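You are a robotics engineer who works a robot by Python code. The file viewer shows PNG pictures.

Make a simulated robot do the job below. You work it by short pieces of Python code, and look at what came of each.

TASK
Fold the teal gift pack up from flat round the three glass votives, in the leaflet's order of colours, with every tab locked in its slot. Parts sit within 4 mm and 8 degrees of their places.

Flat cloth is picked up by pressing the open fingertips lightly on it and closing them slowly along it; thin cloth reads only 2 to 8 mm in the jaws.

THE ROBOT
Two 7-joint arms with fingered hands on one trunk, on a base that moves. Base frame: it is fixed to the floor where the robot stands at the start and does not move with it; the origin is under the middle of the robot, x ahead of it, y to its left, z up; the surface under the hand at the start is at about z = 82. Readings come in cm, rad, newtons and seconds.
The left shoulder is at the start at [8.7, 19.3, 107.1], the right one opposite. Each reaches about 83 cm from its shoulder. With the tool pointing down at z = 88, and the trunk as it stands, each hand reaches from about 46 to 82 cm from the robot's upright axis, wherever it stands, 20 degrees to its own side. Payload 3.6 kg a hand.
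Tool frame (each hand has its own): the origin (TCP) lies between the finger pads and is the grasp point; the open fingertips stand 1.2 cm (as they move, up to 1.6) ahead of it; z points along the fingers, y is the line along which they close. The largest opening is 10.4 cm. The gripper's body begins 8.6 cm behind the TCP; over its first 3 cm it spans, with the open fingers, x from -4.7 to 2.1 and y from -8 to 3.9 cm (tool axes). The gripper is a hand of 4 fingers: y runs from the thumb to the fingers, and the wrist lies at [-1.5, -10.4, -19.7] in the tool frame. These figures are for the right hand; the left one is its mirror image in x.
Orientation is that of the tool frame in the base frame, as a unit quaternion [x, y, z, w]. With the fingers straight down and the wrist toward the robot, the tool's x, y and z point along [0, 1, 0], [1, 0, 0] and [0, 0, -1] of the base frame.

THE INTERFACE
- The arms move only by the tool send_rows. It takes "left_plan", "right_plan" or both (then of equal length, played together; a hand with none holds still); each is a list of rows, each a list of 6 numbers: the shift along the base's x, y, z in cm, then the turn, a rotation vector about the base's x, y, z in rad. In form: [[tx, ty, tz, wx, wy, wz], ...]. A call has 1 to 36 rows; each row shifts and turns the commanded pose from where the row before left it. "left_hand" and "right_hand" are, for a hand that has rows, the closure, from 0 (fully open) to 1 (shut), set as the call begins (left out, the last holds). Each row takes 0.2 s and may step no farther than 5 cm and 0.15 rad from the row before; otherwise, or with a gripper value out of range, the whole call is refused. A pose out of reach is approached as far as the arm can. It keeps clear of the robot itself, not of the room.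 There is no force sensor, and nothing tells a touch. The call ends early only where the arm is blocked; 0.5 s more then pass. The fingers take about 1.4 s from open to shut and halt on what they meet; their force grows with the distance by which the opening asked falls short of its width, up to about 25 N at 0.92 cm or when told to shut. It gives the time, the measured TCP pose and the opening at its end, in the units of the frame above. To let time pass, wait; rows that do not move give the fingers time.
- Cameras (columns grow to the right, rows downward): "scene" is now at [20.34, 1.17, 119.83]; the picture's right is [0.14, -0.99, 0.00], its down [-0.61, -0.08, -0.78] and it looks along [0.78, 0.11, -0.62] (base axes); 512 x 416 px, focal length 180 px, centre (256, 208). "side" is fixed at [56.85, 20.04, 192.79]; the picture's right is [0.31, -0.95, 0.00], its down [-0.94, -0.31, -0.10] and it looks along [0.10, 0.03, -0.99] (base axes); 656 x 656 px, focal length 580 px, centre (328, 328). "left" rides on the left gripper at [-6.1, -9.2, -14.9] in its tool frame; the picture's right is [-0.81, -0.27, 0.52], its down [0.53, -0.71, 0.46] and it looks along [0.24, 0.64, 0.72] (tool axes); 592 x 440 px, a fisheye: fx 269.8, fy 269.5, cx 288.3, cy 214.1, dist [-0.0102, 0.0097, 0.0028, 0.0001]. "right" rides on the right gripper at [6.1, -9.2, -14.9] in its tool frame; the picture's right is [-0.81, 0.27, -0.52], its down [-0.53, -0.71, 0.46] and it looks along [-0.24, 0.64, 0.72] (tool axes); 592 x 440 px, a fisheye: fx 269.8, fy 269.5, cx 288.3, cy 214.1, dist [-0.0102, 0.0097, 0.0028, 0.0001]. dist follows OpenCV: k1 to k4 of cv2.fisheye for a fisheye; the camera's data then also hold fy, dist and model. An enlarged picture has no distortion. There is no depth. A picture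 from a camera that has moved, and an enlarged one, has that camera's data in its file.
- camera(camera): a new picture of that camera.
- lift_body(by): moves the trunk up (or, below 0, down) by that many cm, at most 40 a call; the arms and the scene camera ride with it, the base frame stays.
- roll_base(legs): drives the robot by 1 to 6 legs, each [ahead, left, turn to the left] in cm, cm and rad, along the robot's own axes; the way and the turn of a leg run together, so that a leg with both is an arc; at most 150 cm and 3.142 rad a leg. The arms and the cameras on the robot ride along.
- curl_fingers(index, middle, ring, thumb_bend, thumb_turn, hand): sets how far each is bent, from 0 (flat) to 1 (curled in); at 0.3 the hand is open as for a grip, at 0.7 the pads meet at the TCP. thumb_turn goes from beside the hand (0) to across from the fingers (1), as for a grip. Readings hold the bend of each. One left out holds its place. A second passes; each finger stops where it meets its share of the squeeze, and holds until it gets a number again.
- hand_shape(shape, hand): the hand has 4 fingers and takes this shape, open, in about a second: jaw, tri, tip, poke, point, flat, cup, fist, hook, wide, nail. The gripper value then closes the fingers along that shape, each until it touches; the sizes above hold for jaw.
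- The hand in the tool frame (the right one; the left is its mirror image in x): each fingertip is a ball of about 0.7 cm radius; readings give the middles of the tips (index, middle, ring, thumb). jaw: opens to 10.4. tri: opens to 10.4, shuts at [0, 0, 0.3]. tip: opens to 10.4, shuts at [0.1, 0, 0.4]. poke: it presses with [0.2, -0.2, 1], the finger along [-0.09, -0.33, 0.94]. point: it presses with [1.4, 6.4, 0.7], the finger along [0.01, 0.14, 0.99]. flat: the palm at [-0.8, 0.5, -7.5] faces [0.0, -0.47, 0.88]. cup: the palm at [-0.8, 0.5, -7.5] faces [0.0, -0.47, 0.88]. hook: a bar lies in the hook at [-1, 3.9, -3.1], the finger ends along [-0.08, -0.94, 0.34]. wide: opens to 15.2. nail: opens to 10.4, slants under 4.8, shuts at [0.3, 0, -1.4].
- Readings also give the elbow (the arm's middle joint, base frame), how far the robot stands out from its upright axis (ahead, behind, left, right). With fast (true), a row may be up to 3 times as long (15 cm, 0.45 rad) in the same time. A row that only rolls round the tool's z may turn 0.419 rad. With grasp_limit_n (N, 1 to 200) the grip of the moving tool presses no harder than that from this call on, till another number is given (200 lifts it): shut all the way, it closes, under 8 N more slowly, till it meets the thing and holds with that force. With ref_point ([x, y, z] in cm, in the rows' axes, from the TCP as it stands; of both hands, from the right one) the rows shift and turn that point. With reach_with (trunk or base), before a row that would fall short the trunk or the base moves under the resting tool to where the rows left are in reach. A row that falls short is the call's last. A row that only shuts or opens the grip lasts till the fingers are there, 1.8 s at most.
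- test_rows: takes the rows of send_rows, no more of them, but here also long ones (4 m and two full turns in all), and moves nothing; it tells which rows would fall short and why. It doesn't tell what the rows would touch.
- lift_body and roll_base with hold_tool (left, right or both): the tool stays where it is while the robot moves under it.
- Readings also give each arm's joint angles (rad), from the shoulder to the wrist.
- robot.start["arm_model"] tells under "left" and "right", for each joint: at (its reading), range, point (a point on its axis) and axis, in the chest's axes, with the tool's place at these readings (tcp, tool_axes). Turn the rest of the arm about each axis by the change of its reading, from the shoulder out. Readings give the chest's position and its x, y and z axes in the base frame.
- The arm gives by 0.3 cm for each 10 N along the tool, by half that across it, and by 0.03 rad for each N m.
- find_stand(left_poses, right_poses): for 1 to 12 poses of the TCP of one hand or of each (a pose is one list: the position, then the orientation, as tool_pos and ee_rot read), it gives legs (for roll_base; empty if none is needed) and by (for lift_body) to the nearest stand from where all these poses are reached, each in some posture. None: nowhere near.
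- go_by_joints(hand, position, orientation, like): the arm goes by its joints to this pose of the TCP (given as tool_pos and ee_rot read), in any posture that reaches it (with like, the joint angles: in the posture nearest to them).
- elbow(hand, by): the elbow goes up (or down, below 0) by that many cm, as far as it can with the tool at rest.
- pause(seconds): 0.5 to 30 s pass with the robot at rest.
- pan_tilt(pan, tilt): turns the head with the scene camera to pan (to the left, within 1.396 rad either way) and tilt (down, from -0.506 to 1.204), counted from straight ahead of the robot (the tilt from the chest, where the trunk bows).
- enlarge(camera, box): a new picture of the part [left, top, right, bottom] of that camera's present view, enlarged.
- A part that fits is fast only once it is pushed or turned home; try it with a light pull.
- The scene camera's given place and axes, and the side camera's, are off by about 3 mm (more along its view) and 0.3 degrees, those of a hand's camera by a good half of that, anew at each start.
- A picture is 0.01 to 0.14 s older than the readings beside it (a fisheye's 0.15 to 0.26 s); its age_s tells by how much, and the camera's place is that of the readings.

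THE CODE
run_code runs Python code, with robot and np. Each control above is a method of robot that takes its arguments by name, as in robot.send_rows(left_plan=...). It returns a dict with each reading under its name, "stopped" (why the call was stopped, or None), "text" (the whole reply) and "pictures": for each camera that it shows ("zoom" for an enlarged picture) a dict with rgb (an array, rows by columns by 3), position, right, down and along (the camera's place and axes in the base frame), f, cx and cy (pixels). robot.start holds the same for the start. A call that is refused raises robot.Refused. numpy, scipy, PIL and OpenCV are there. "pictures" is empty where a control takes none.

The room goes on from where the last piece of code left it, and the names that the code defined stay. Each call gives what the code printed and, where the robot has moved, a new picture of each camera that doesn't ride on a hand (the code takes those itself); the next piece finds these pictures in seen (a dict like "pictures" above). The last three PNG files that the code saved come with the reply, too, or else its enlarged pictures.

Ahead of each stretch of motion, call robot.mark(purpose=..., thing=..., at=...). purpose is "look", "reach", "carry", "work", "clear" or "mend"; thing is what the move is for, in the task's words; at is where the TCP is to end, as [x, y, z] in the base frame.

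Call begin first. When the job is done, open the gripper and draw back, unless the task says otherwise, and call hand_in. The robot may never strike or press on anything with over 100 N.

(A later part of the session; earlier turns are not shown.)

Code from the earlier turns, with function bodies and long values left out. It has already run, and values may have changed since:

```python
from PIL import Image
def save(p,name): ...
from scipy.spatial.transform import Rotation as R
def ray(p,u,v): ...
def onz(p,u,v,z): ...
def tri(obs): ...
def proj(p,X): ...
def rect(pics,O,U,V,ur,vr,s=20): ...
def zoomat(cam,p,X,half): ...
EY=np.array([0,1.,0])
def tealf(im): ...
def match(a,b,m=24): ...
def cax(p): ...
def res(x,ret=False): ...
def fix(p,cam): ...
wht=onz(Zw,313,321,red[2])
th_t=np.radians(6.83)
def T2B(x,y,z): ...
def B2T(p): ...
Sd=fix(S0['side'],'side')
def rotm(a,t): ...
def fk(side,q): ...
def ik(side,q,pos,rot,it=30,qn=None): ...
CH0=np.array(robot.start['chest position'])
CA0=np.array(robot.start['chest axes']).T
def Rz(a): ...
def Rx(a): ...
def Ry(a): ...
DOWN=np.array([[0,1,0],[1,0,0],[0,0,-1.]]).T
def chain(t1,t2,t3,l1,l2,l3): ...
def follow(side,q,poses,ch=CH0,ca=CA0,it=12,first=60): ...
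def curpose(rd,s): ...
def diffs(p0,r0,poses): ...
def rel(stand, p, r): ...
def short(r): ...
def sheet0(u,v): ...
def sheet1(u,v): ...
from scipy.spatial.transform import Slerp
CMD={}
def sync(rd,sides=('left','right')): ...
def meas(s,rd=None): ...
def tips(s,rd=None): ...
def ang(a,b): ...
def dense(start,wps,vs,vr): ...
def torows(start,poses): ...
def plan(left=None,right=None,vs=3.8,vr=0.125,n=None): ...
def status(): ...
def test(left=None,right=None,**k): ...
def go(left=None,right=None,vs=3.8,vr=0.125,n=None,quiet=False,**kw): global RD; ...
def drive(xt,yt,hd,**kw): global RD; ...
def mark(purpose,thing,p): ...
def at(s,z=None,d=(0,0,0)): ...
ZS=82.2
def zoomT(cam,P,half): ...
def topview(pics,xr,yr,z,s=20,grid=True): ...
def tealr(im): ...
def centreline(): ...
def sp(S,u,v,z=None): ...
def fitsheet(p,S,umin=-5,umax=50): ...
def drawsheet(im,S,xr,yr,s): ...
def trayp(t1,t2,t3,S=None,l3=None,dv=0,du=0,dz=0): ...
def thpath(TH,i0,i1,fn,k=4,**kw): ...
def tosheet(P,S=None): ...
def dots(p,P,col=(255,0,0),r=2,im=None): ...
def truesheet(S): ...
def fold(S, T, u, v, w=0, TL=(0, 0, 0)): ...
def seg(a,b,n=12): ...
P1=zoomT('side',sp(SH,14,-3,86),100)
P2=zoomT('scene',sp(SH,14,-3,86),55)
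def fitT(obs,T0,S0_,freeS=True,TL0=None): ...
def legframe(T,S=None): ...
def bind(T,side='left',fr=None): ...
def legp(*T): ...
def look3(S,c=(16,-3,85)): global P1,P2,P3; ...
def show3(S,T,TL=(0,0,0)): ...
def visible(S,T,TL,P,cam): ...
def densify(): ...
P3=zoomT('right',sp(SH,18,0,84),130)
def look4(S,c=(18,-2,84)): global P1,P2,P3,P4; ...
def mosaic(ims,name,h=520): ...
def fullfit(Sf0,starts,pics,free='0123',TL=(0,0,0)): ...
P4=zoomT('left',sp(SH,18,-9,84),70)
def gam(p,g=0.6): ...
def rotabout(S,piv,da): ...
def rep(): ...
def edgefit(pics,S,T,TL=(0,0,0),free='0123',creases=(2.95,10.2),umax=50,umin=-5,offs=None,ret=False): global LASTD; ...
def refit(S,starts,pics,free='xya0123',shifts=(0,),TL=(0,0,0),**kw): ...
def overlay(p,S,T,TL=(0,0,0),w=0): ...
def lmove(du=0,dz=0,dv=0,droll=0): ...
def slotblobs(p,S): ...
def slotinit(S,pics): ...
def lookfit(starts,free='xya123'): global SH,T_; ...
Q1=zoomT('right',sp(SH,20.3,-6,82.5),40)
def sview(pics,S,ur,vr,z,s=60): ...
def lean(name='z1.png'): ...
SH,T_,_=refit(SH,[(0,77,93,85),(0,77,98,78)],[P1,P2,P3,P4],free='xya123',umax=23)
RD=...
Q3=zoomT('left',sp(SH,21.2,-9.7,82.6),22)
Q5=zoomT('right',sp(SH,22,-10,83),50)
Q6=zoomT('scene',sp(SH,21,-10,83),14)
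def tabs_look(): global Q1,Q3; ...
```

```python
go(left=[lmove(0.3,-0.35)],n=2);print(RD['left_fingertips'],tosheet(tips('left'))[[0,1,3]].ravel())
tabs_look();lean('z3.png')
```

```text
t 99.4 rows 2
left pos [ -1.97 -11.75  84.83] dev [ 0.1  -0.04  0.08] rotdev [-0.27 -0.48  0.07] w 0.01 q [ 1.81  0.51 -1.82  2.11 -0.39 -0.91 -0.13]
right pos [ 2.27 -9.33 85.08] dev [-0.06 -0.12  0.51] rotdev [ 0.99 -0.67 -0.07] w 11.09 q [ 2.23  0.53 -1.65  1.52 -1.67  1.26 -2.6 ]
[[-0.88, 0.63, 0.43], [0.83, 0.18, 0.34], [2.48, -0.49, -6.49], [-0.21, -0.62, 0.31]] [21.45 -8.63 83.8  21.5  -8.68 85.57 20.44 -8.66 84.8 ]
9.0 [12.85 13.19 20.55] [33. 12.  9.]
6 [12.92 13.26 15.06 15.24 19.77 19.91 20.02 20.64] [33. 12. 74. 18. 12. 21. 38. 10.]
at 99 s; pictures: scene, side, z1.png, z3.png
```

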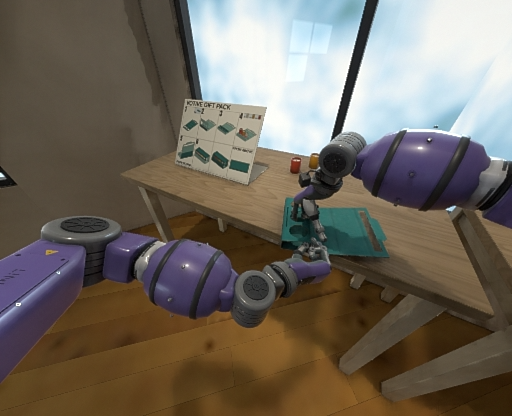

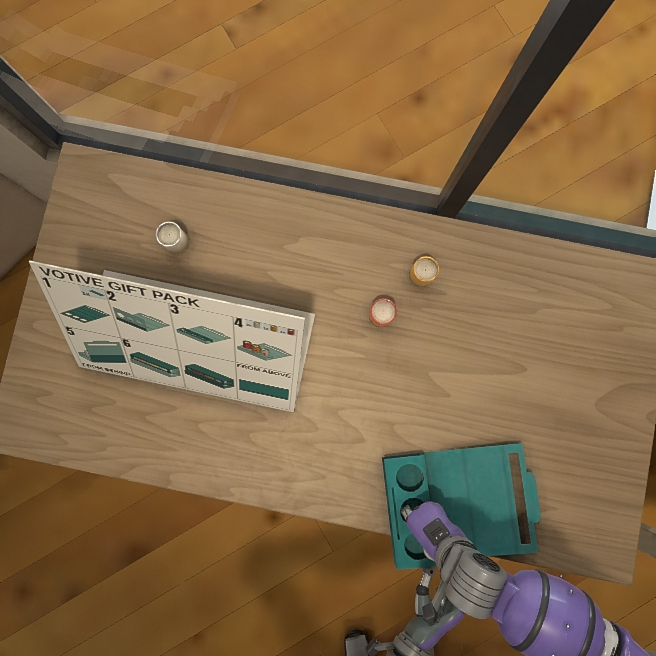

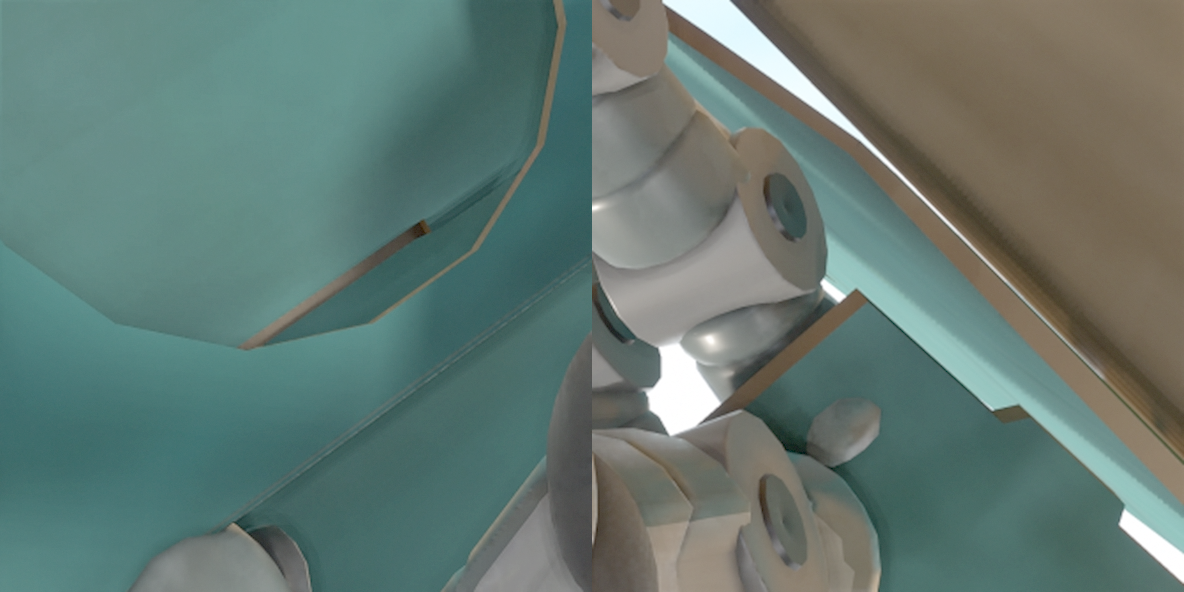

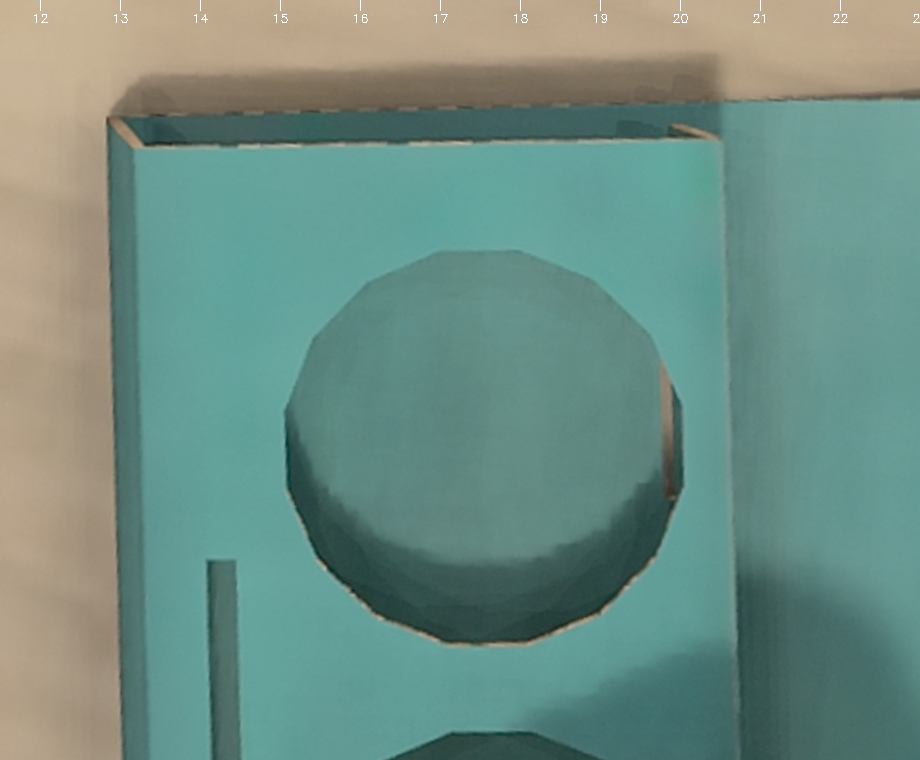

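```python
mark('work','tabs into their slots',lmove(0,-0.6)[0])
go(left=[lmove(0.0,-0.9)],n=4);print(RD['left_fingertips'],tosheet(tips('left'))[[0,1,3]].ravel())
tabs_look();lean('z3.png')
```

```text
t 100.6 rows 4
left pos [ -1.75 -11.7   84.3 ] dev [0.32 0.01 0.45] rotdev [-0.12 -0.53 -0.12] w 0.01 q [ 1.8   0.51 -1.82  2.1  -0.41 -0.9  -0.13]
right pos [ 2.24 -9.34 85.08] dev [-0.09 -0.14  0.51] rotdev [ 0.98 -0.69 -0.18] w 11.13 q [ 2.23  0.53 -1.65  1.52 -1.67  1.26 -2.6 ]
[[-0.88, 0.63, 0.43], [0.89, 0.26, 0.41], [2.48, -0.49, -6.49], [-0.07, -0.61, 0.3]] [21.47 -8.41 83.27 21.62 -8.39 85.07 20.51 -8.45 84.4 ]
9.0 [12.84 13.3  20.61] [35. 12. 12.]
6 [12.91 13.36 15.19 15.35 19.81 20.1  20.7 ] [38. 12. 52. 10. 34. 32. 12.]
at 101 s; pictures: scene, side, z1.png, z3.png
```

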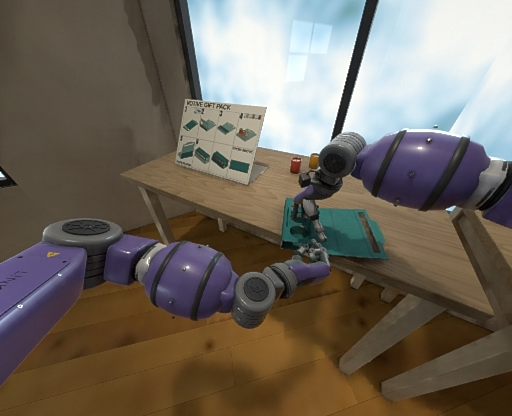

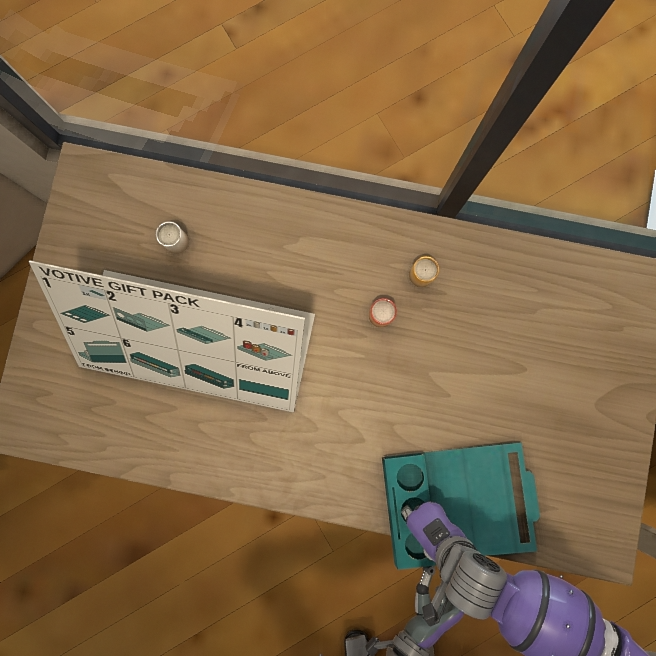

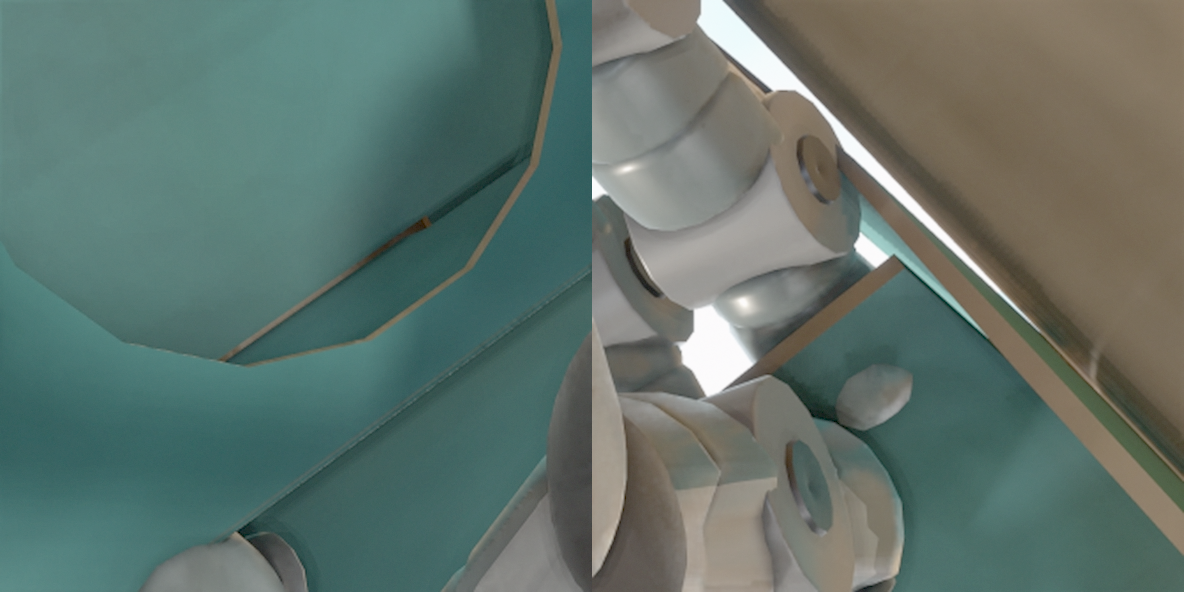

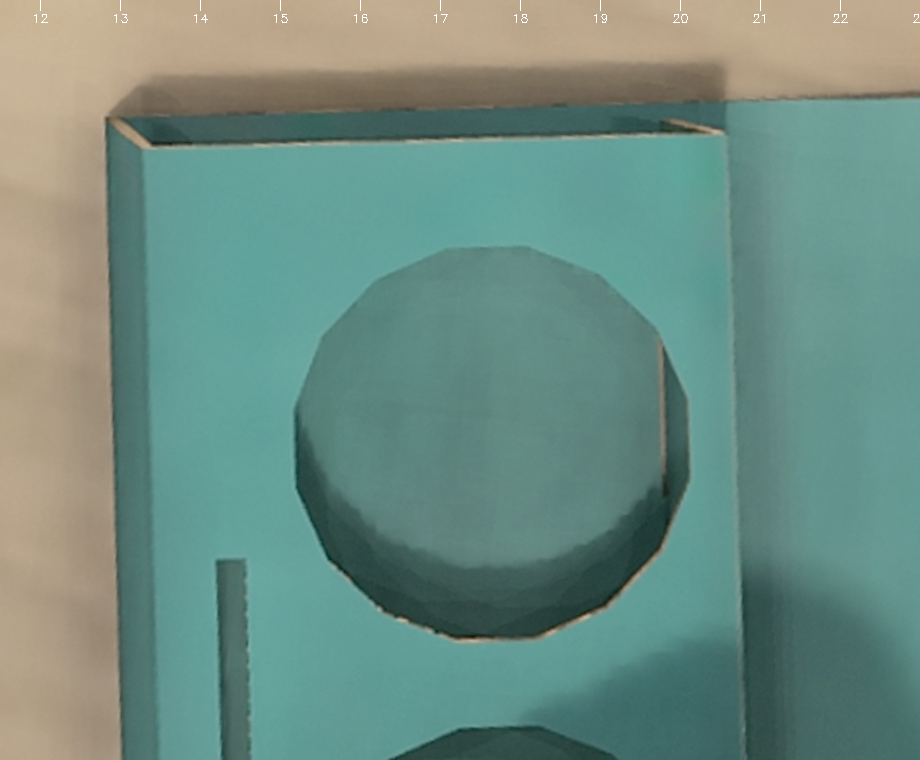

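```python
look4(SH);SH,T_,_=refit(rotabout(SH,tips('right')[0],1.2),[(0,93,87,93)],[P1,P2,P3,P4],free='xya123',umax=23);rep()
pr,rr=CMD['right']
Rw=[(pr+[0,0,1.2],rr),(pr+[0,0,5.5],rr)]
mark('clear','teal gift pack',pr+[0,0,8])
go(left=[lmove(0,0.38,dv=0.12)],n=1,quiet=True)
go(right=Rw,n=4)
lean('z3.png')
```

```text
[  0.34  10.85 -72.34] [ 0.   93.88 85.76 99.34] 279.0 [0. 0. 0.] 0.764
tab,hole [20.31 -0.   82.08 17.78 -0.   85.27] right tips [ 16.99  -0.26  82.85  23.18 -10.05  87.91] left [21.25 -8.46 83.27 21.4  -8.45 85.07 20.29 -8.48 84.4 ]
t 102.4 rows 4
left pos [ -1.82 -11.68  84.38] dev [0.14 0.   0.15] rotdev [-0.3  -0.06 -0.05] w 0.01 q [ 1.81  0.51 -1.82  2.1  -0.39 -0.9  -0.13]
right pos [ 2.15 -9.5  90.07] dev [-0.18 -0.3  -0.  ] rotdev [ 0.02  0.02 -0.12] w 11.4 q [ 2.3   0.52 -1.6   1.49 -1.59  1.37 -2.63]
9.0 [15.52 16.01 17.   18.46] [6. 9. 8. 7.]
6 [17.92 18.08 18.88 19.06] [ 9.  6. 31. 10.]
at 103 s; pictures: scene, side, z3.png
```

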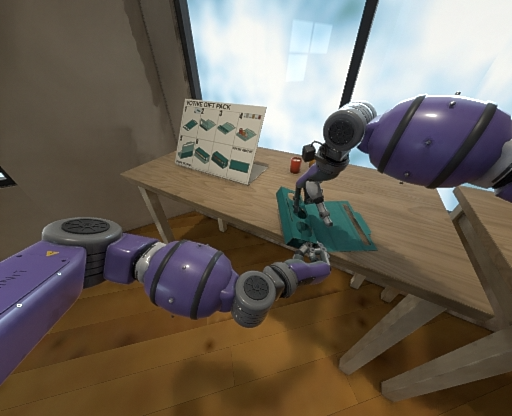

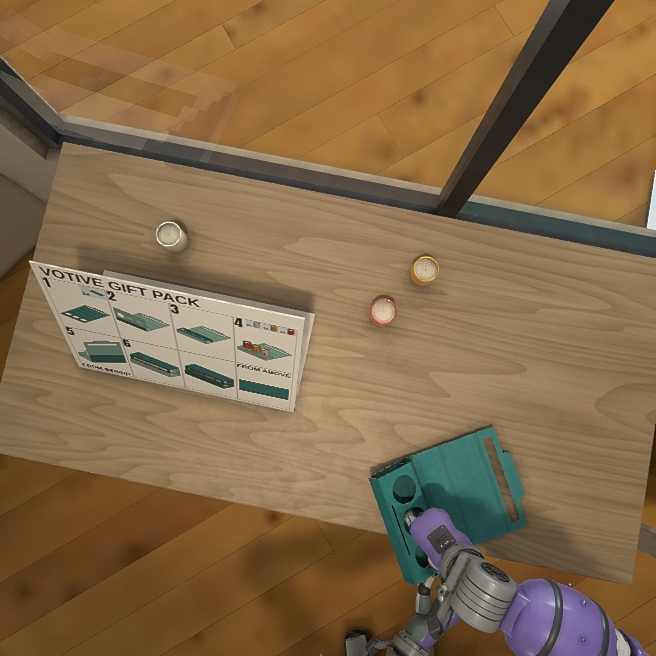

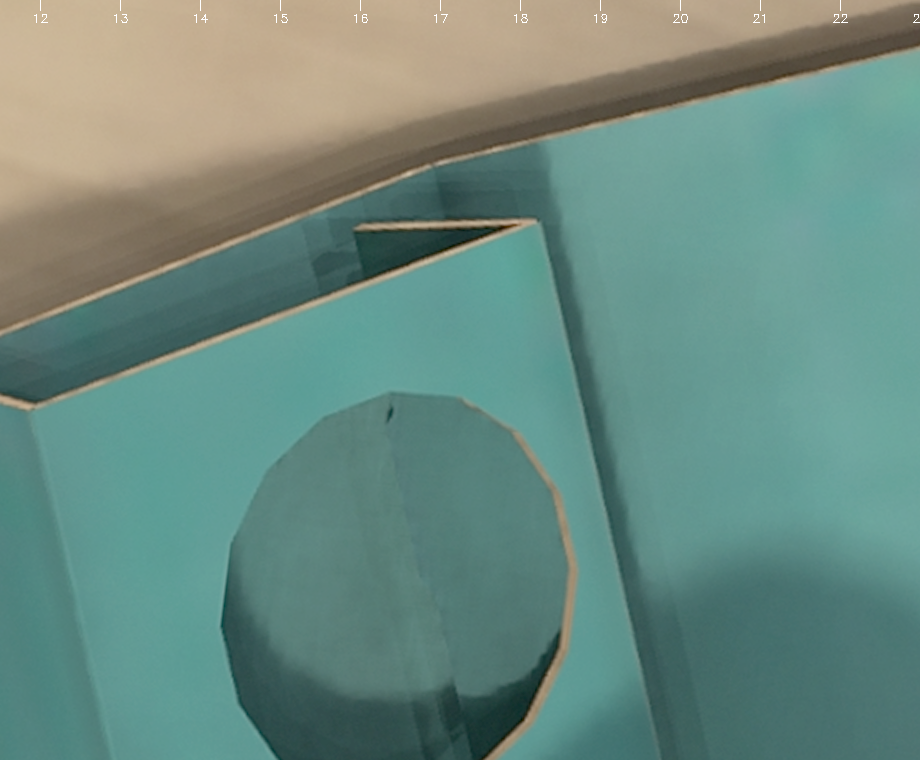

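```python
look4(SH);Pw=zoomT('side',sp(SH,20,0),110)
mosaic([gam(Pw,0.8),gam(P2,0.8)],'z1.png',620);mosaic([gam(P3),gam(P4)],'z2.png',592)
print(RD['left_fingertips'],tips('left'),tips('right')[0])
```

```text
[[-0.83, 0.13, 0.2], [0.8, 0.67, 0.56], [2.48, -0.49, -6.49], [1.25, -0.18, -0.13]] [[ -1.68 -11.53  83.54]
 [ -1.07 -12.4   84.94]
 [ -8.02 -13.3   87.1 ]
 [ -1.87 -11.88  85.63]] [ 5.16 -5.26 87.75]
at 103 s; pictures: z1.png, z2.png
```

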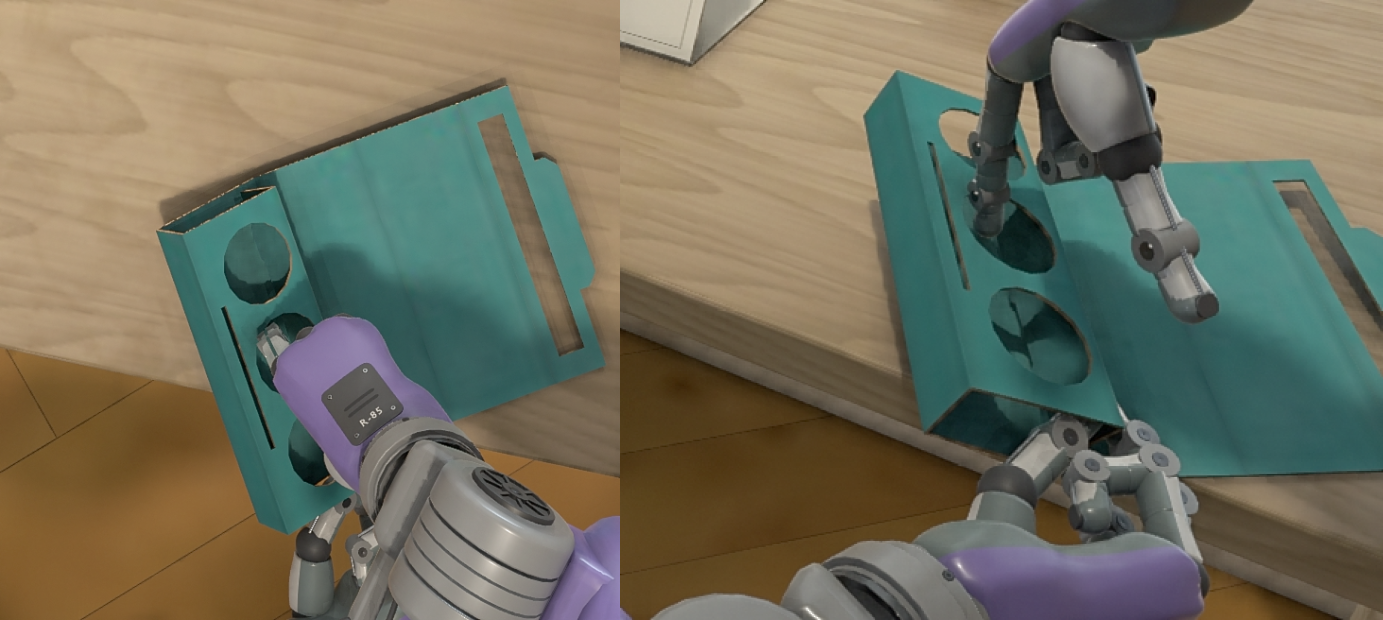

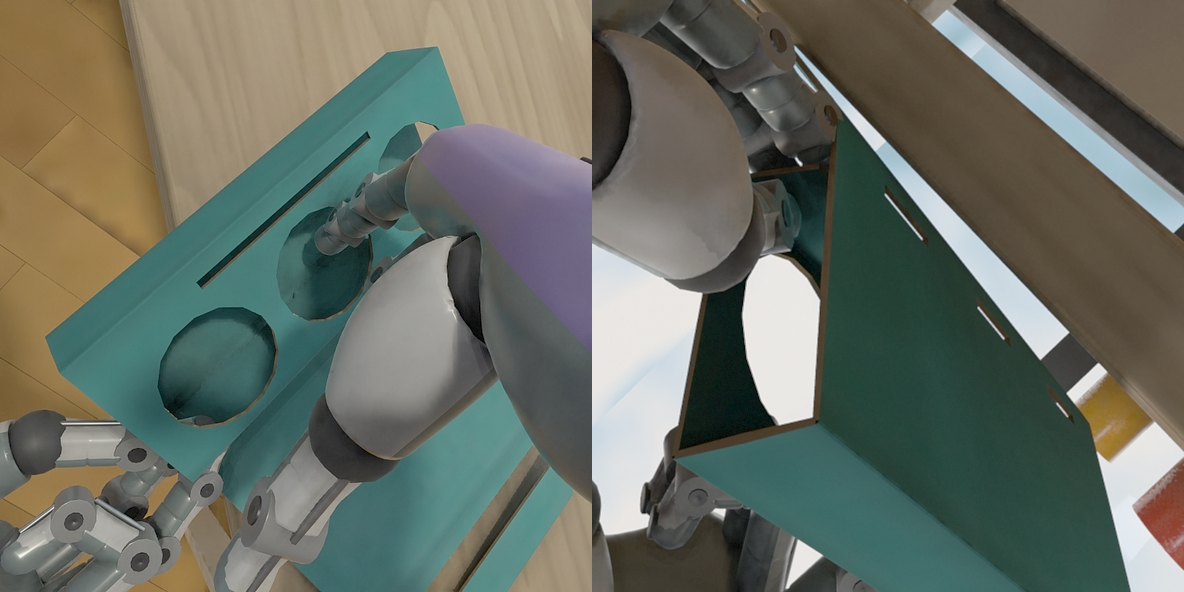

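```python
mark('clear','teal gift pack',lmove(0,-0.2)[0])
go(left=[lmove(0.1,-0.25,dv=-0.2,droll=-15)],n=5,left_hand=0.84);print(RD['left_fingertips'])
Pw=zoomT('side',sp(SH,20,0),110);P2=zoomT('scene',sp(SH,18,-2,84),50)
mosaic([gam(Pw,0.8),gam(P2,0.8)],'z1.png',620)
Image.fromarray(topview([Pw],(-10,26),(-34,6),85.35)).save('z2.png');print(tips('left'),tips('right')[0])
```

```text
t 104.0 rows 5
left pos [ -1.98 -11.77  83.95] dev [ 0.14  0.07 -0.03] rotdev [-0.14  0.23 -0.05] w 1.79 q [ 1.62  0.54 -1.72  2.04 -0.72 -0.81  0.15]
right pos [ 2.18 -9.5  90.03] dev [-0.15 -0.29 -0.04] rotdev [-0.04  0.1   0.14] w 11.54 q [ 2.3   0.52 -1.6   1.49 -1.59  1.37 -2.63]
[[-0.85, 1.59, 0.42], [0.94, 1.57, 0.42], [2.49, -0.73, -5.53], [0.15, -1.58, 0.31]]
[[ -1.25 -13.21  83.04]
 [ -1.22 -13.24  84.83]
 [ -7.5  -12.3   86.53]
 [ -2.01 -10.16  84.15]] [ 5.28 -5.05 87.71]
at 104 s; pictures: scene, side, z1.png, z2.png
```

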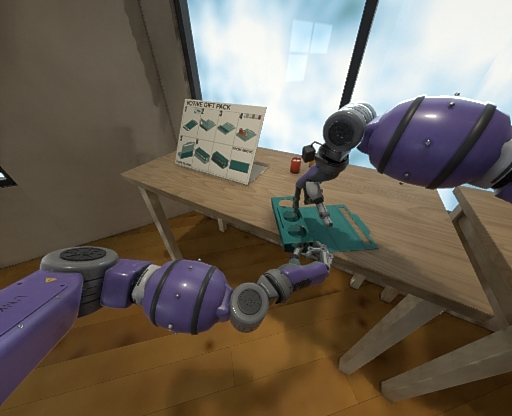

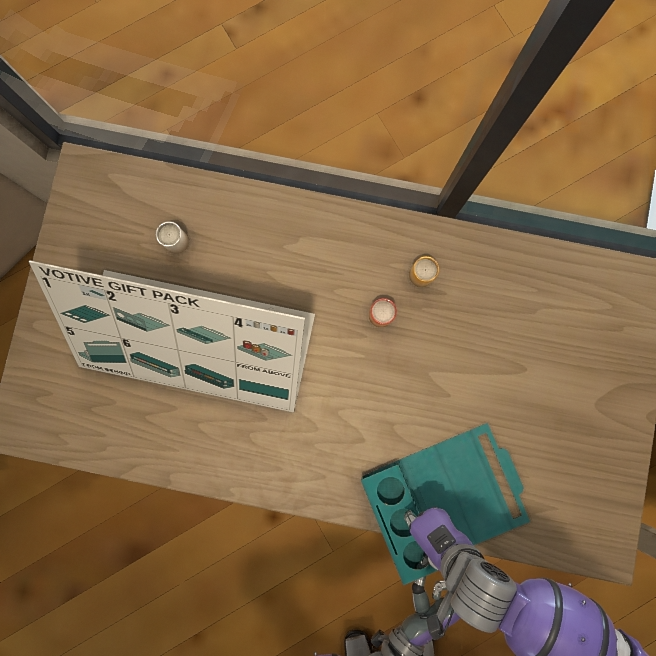

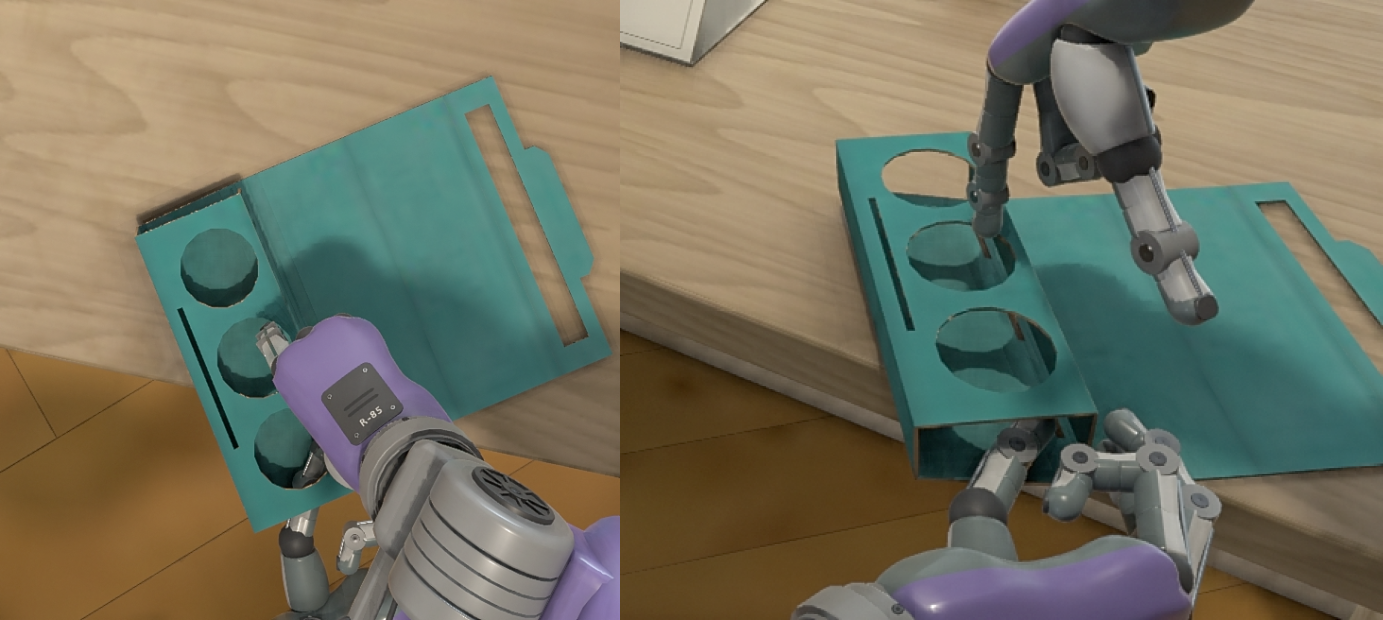

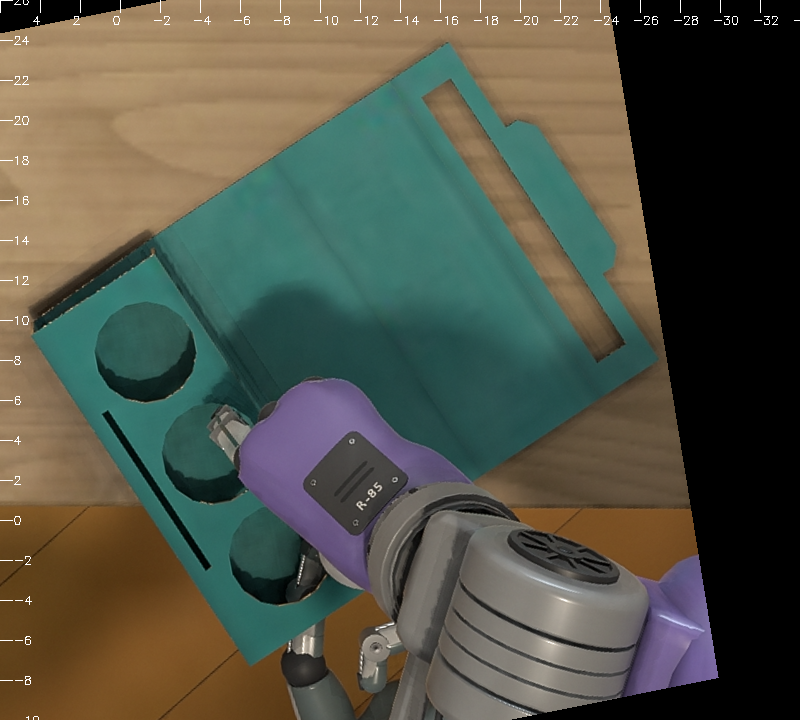

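```python
pr,rr=CMD['right'];ti=np.array([0.58,5.9,0.33]);off=np.array([0.15,0.25,0])
def rtip(x,y,z,r=None): r=rr if r is None else r;return (np.array([x,y,z])+off-r@ti,r)
Rw=[rtip(3.7,-4.9,87.2),rtip(3.7,-5.0,85.1)+(1.5,),rtip(5.6,-6.3,85.0)+(1.0,),rtip(7.4,-8.4,85.0)+(1.0,),rtip(8.6,-10.5,85.0)+(1.0,)]
if test(right=Rw):
    mark('mend','teal gift pack',Rw[-1][0])
    go(right=Rw,vs=1.5)
    Pw=zoomT('side',(7,-15,84),110)
    Image.fromarray(topview([Pw],(-10,26),(-36,6),ZS)).save('z2.png');print(tips('right')[0])
```

```text
test 11 rows: every row is in reach
t 106.8 rows 12
left pos [ -1.98 -11.76  83.96] dev [ 0.14  0.08 -0.02] rotdev [-0.14  0.23 -0.05] w 1.67 q [ 1.62  0.54 -1.72  2.04 -0.72 -0.81  0.15]
right pos [  5.35 -14.69  87.46] dev [-0.15 -0.1   0.04] rotdev [-0.04  0.1   0.14] w 11.59 q [ 2.24  0.64 -1.6   1.48 -1.61  1.33 -2.76]
[  8.47 -10.3   85.25]
at 107 s; pictures: scene, side, z2.png
```

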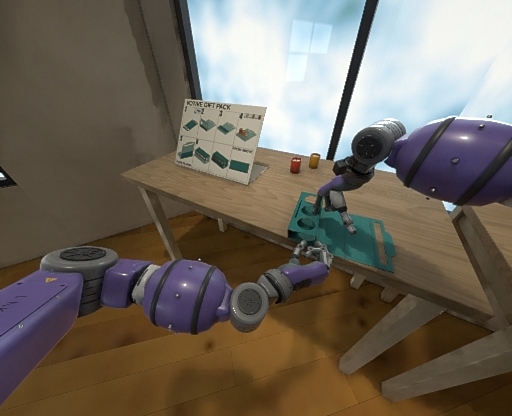

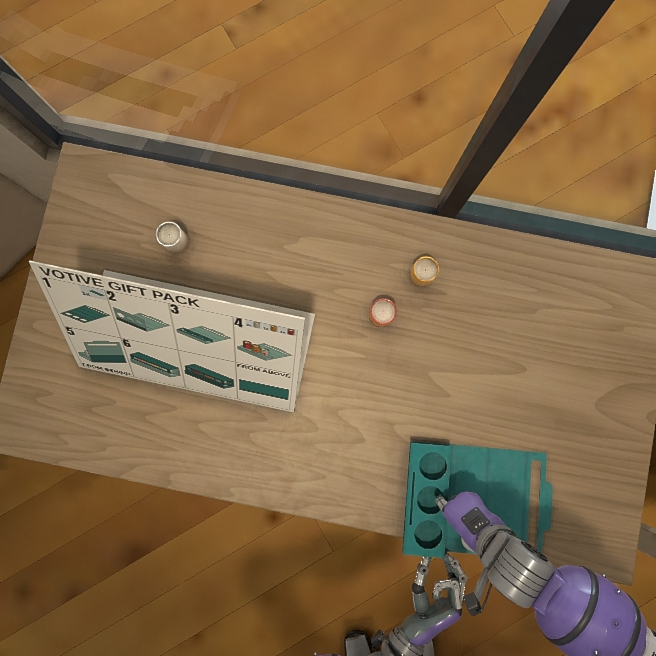

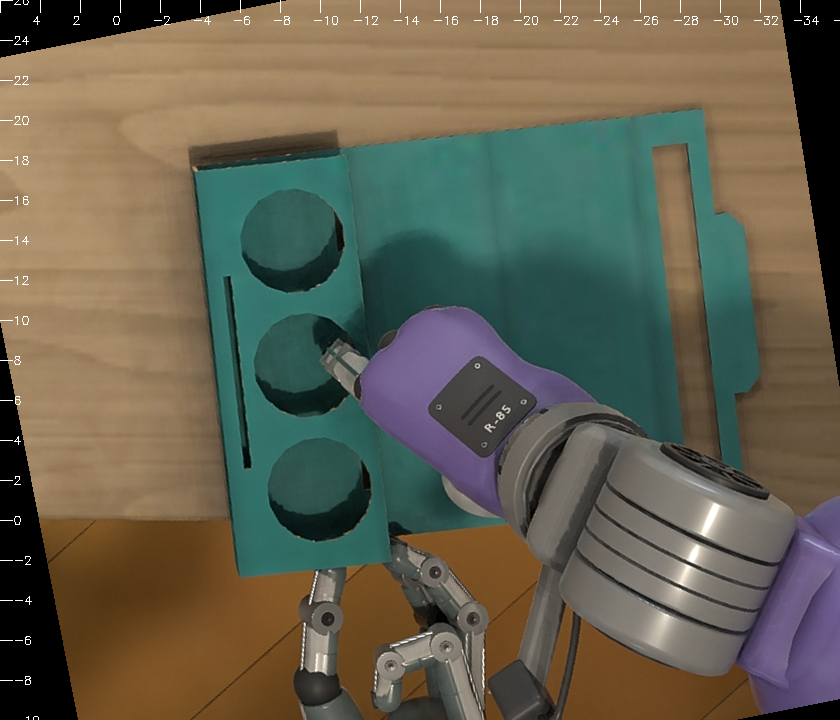

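```python
pl,rl=CMD['left']
go(left=[(pl+[1.1,0,0.1],rl),(pl+[1.1,0.3,0.1],rl,0.15)],right=[rtip(8.2,-10.6,85.0),rtip(7.4,-12.1,85.0)],n=5)
Pw=zoomT('side',(7,-15,84),110)
Image.fromarray(topview([Pw],(-10,26),(-36,6),ZS)).save('z2.png');print(tips('right')[0])
Sc2=fix(robot.camera(camera='scene')['pictures']['scene'],'scene')
for uv in [(0,268),(60,255),(150,231),(182,274)]: print(uv,B2T(onz(Sc2,*uv,0)))
print('table corner',B2T(onz(Sc2,122,174,82)))
Image.fromarray(gam(fix(robot.enlarge(camera='scene',box=[0,100,260,310])['pictures']['zoom'],'scene'))).save('z1.png')
```

```text
t 108.8 rows 5
left pos [ -1.01 -11.56  84.13] dev [ 0.01 -0.03  0.05] rotdev [-0.21  0.14  0.02] w 1.67 q [ 1.62  0.54 -1.7   2.02 -0.72 -0.78  0.16]
right pos [  4.03 -16.28  87.22] dev [-0.27 -0.1  -0.2 ] rotdev [-0.04  0.1   0.14] w 11.6 q [ 2.27  0.71 -1.64  1.57 -1.61  1.31 -2.73]
[  7.2  -11.75  84.94]
(0, 268) [-57.42 193.92   0.  ]
(60, 255) [-30.21 168.79   0.  ]
(150, 231) [ 22.31 128.74   0.  ]
(182, 274) [ 4.34 69.16  0.  ]
table corner [ 0.48 74.14 82.  ]
at 109 s; pictures: scene, side, z2.png, z1.png
```

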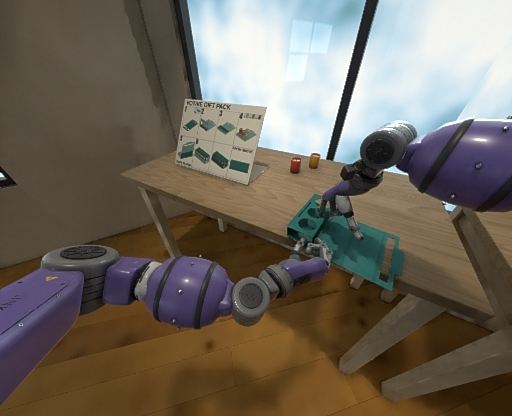

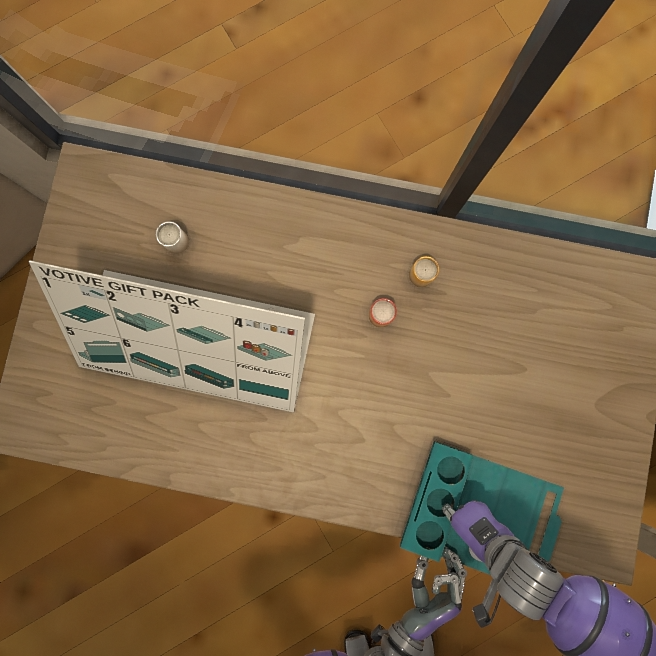

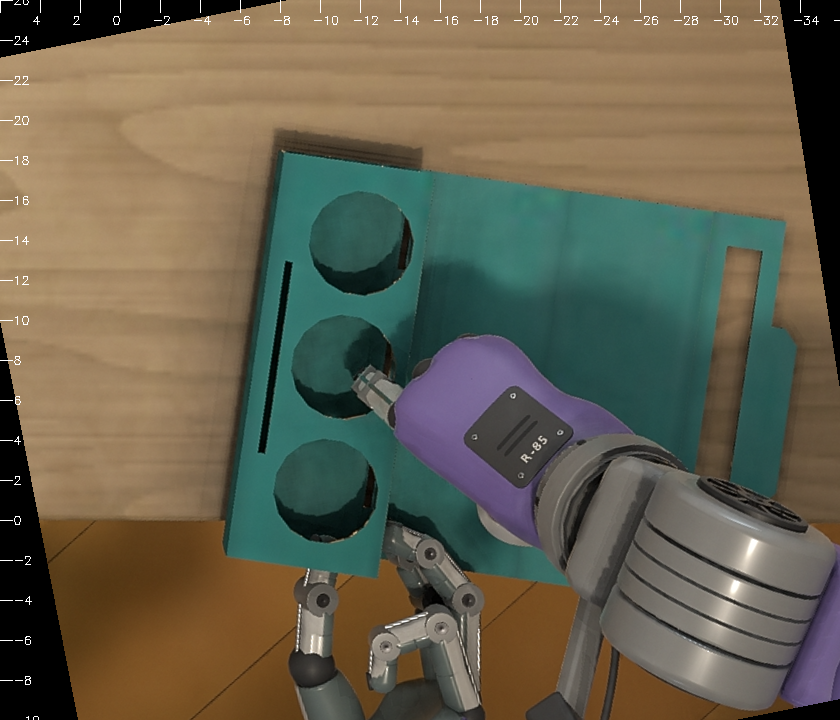

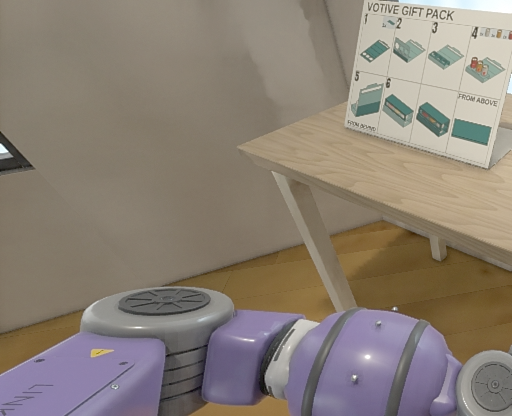

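```python
LA=np.array([18.9,19.0,82.2]);LB=np.array([34.3,19.0,108.5]);LE=(LB-LA)/np.linalg.norm(LB-LA);LL=np.linalg.norm(LB-LA)
def dleaf(P):
    P=np.atleast_2d(P);d=P-LA;a=np.clip(d@LE,0,LL);b=np.clip(d[:,1],0,42.0)
    return np.linalg.norm(d-a[:,None]*LE-b[:,None]*EY,axis=1)
def vori(side,yaw,tilt): return Rz(yaw)@Rx(-tilt if side=='left' else tilt)@DOWN
def chestT(st): 
    M=Rz(st[2]);return np.array([st[0],st[1],0])+M@(CH0-[0.04,-0.02,0]),M@CA0
def bodypts(side,q,st):
    ch,ca=chestT(st);p,r,P,A=fk(side,q);P=P@ca.T+ch;p=ca@p+ch;r=ca@r;s=1 if side=='right' else -1
    sh,el,wr=P[1],P[3],P[5]
    pts=[(sh+(el-sh)*t,6.5) for t in (0.4,0.7,1)]+[(el+(wr-el)*t,rad) for t,rad in ((0.25,6.5),(0.5,7),(0.7,6.8),(1,6))]
    pts+=[(p+r@np.array([-1.5*s,-7,-15.3]),5),(p+r@np.array([-1.2*s,-2,-10.5]),4.2),(p+r@np.array([-1*s,2,-7.5]),3.7),(p+r@np.array([6.5*s,-9.7,-15.5]),3),(p,4)]
    return np.array([a[0] for a in pts]),np.array([a[1] for a in pts])
def clear(side,q,st):
    P,rad=bodypts(side,q,st);c=dleaf(P)-rad
    return c.min(),int(c.argmin())
print(vori('left',0,40)@np.array([1.5,-10.4,-19.7]),vori('right',0,40)@np.array([-1.5,-10.4,-19.7]))
wt_=B2T(wht);wt_[2]=87.1;res=[]
q0=np.array([1.6,0.5,-1.3,1.0,1.7,-1.0,2.0])
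for st in [(-26,60,-10),(-26,66,-15),(-22,74,-25),(-20,84,-35),(-24,56,-5),(-26,72,-20)]:
    ch,ca=chestT(st)
    for yaw in [0,-20,-40,-60]:
        for tilt in [25,35,45]:
            q,ep,er,P=ik('left',q0,ca.T@(wt_-ch),ca.T@vori('left',yaw,tilt),it=50)
            if ep<0.05 and er<0.01: res.append((round(clear('left',q,st)[0],1),clear('left',q,st)[1],st,yaw,tilt,q))
res.sort(key=lambda a:-a[0])
for a in res[:16]: print(a)
```

```text
[-10.4   13.81  14.13] [-10.4  -13.81  14.13]
(np.float64(7.6), 10, (-20, 84, -35), -40, 45, array([ 1.79,  0.35, -0.77,  0.75,  1.49, -0.96,  0.21]))
(np.float64(7.1), 4, (-22, 74, -25), -40, 45, array([ 1.81,  0.27, -0.72,  0.65,  1.54, -1.07,  0.03]))
(np.float64(5.6), 10, (-20, 84, -35), -40, 35, array([ 1.86,  0.37, -0.93,  0.82,  1.39, -0.96,  0.33]))
(np.float64(5.2), 5, (-22, 74, -25), -40, 35, array([ 1.86,  0.31, -0.88,  0.78,  1.46, -1.04,  0.15]))
(np.float64(4.5), 10, (-22, 74, -25), -20, 45, array([ 1.76,  0.5 , -1.04,  1.18,  1.27, -0.75,  0.85]))
(np.float64(4.5), 10, (-20, 84, -35), -20, 45, array([ 1.78,  0.54, -1.09,  1.19,  1.1 , -0.72,  1.11]))
(np.float64(4.3), 5, (-26, 72, -20), -20, 45, array([ 1.82,  0.27, -0.92,  0.78,  1.4 , -0.81,  0.48]))
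(np.float64(3.8), 10, (-20, 84, -35), -40, 25, array([ 1.92,  0.36, -1.05,  0.86,  1.27, -0.99,  0.42]))
(np.float64(3.7), 5, (-26, 66, -15), -20, 45, array([ 1.8 ,  0.28, -0.89,  0.81,  1.44, -0.86,  0.39]))
(np.float64(3.2), 6, (-22, 74, -25), -20, 35, array([ 1.84,  0.47, -1.11,  1.18,  1.14, -0.87,  0.92]))
(np.float64(3.2), 6, (-20, 84, -35), -20, 35, array([ 1.85,  0.49, -1.13,  1.17,  1.01, -0.88,  1.11]))
(np.float64(2.8), 5, (-26, 60, -10), -20, 45, array([ 1.8 ,  0.26, -0.85,  0.79,  1.48, -0.93,  0.28]))
(np.float64(2.8), 5, (-22, 74, -25), -40, 25, array([ 1.91,  0.33, -1.02,  0.87,  1.35, -1.03,  0.26]))
(np.float64(2.8), 5, (-24, 56, -5), -20, 45, array([ 1.77,  0.26, -0.87,  0.89,  1.49, -0.95,  0.29]))
(np.float64(1.9), 5, (-26, 72, -20), -20, 35, array([ 1.9 ,  0.26, -1.04,  0.79,  1.28, -0.86,  0.58]))
(np.float64(1.5), 5, (-26, 66, -15), -20, 35, array([ 1.88,  0.27, -1.02,  0.85,  1.32, -0.89,  0.5 ]))
at 109 s; pictures: none, as the robot has not moved
```

```python
def stand():
    x,y,h=RD['robot x, y, heading'];return np.r_[B2T([x,y,0])[:2],np.degrees(h-th_t)]
def fromrobot(st,p,r): M=Rz(st[2]);return np.array([st[0],st[1],0])+M@np.array(p,float),M@r
def arc(s0,s1,n=20):
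    dh=np.radians(s1[2]-s0[2]);d=Rz(-s0[2])[:2,:2]@(np.array(s1[:2])-s0[:2])
    Vf=lambda a:np.eye(2) if abs(a)<1e-6 else np.array([[np.sin(a),np.cos(a)-1],[1-np.cos(a),np.sin(a)]])/a
    l=np.linalg.solve(Vf(dh),d)
    return [np.r_[np.array(s0[:2])+Rz(s0[2])[:2,:2]@Vf(dh*t)@l*t,s0[2]+np.degrees(dh)*t] for t in np.linspace(0,1,n)]
stA=stand();stC=np.array([-22,84,-35.]);TILT=40
Ltr=([52,32,99],vori('left',0,TILT));Rtr=([47,-22,98],vori('right',10,TILT))
pl,rl=CMD['left'];pr,rr=CMD['right']
Lw=[(pl+[-4,-0.8,0],rl,1.8),(pl+[-8,8,5],rl),fromrobot(stA,*Ltr)]
Rw=[(pr+[0.3,0.5,4.5],rr,1.8),(pr+[-2,-3,9],rr),fromrobot(stA,*Rtr)]
ok=test(left=Lw,right=Rw)
PS,_=plan(left=Lw,right=Rw)
ch,ca=chestT(stA)
qL=follow('left',RD['left_joint angles'],PS['left'],ch,ca,it=8,first=8)[-1][0];qR=follow('right',RD['right_joint angles'],PS['right'],ch,ca,it=8,first=8)[-1][0];print(qL,qR)
print([(round(clear('left',qL,s)[0]),round(clear('right',qR,s)[0])) for s in arc(stA,stC)])
print(np.array(arc(stA,stC))[::4])
print(B2T(onz(Sd,310,538,2)),B2T(onz(Sd,312,570,42)),B2T(onz(Sd,312,570,12)))
```

```text
test 27 rows: left hand would fall short: row 10, 12 (row 10: joint 4 at its end (1 is at the shoulder); short by 1.1 cm and 0.07 rad; another posture of the arm reaches the last pose; with reach_with the robot looks for a place from which the rows are in reach)
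[ 1.58  1.48 -0.75  1.76  1.99 -1.    0.43] [ 1.68  1.49 -0.88  2.06 -1.19  0.9  -2.59]
[(36, 49), (34, 46), (33, 44), (31, 42), (29, 40), (28, 37), (25, 35), (23, 33), (21, 32), (18, 30), (16, 28), (13, 27), (11, 26), (10, 25), (9, 24), (10, 23), (11, 21), (13, 20), (15, 19), (17, 17)]
[[-54.31 -22.36  20.56]
 [-56.45   1.85   8.86]
 [-53.62  25.99  -2.84]
 [-45.97  49.05 -14.53]
 [-33.8   70.09 -26.23]]
[-23.61  10.15   2.  ] [-21.05   8.75  42.  ] [-30.12   7.86  12.  ]
at 109 s; pictures: scene, side
```

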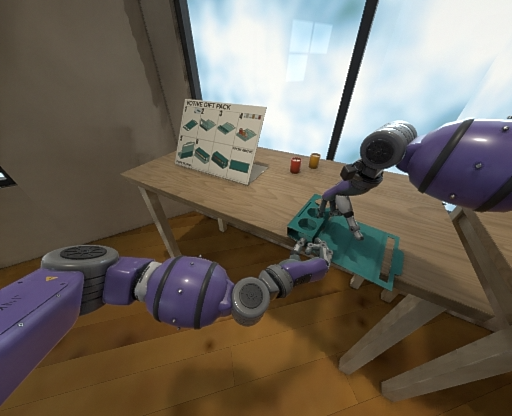

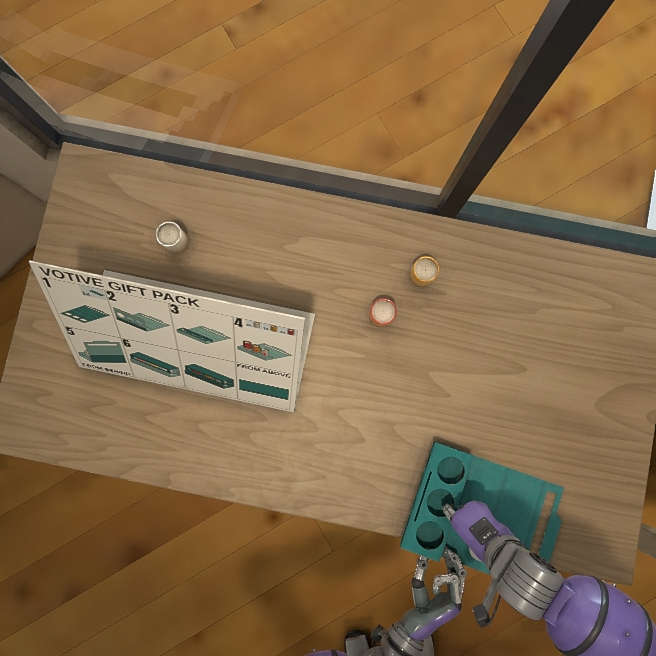

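```python
def mid(r0,r1,t): return Slerp([0,1],R.from_matrix(np.array([r0,r1])))(t).as_matrix()
lt=fromrobot(stA,*Ltr)
Lw=[(pl+[-3.5,-0.5,0],rl,1.8),(pl+[-5,5,4],mid(rl,lt[1],0.25)),lt]
if test(left=Lw,right=Rw):
    mark('clear','teal gift pack',lt[0])
    go(left=Lw,right=Rw)
    Pw=zoomT('side',(7,-18,84),100);P2=zoomT('scene',(5,-15,84),55)
    SH,T_,TL_=refit(np.array([10.3,6.6,-98]),[(12,94,86,94)],[Pw,P2],free='xya012',shifts=(0,0.5,-0.5))
    mosaic([overlay(Pw,SH,T_),overlay(P2,SH,T_)],'z1.png',620)
    print(fold(SH,T_,[5.98]*3,[-6,0,6]))
```

```text
test 24 rows: every row is in reach
t 114.2 rows 24
left pos [-16.82  25.88  99.06] dev [0.04 0.02 0.06] rotdev [-0.03  0.14 -0.18] w 1.66 q [ 1.74  1.51 -0.93  1.77  2.02 -0.97  0.41]
right pos [ -2.53 -26.66  97.93] dev [ 0.05 -0.2  -0.07] rotdev [0.11 0.25 0.09] w 11.6 q [ 2.17  1.51 -1.4   2.06 -1.14  0.87 -2.62]
   [ 10.8    7.   -98.16] [10.81 71.41 97.47 94.  ] 273.7 [0. 0. 0.] 0.892
   [ 10.8    7.   -98.16] [10.92 71.18 97.75 94.  ] 273.8 [0. 0. 0.] 0.89
   [ 10.77   6.99 -98.09] [ 4.44 82.46 84.52 94.  ] 265.4 [0. 0. 0.] 0.785
[[  2.41  -9.26  86.76]
 [  8.35 -10.11  86.76]
 [ 14.28 -10.97  86.76]]
at 114 s; pictures: scene, side, z1.png
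```

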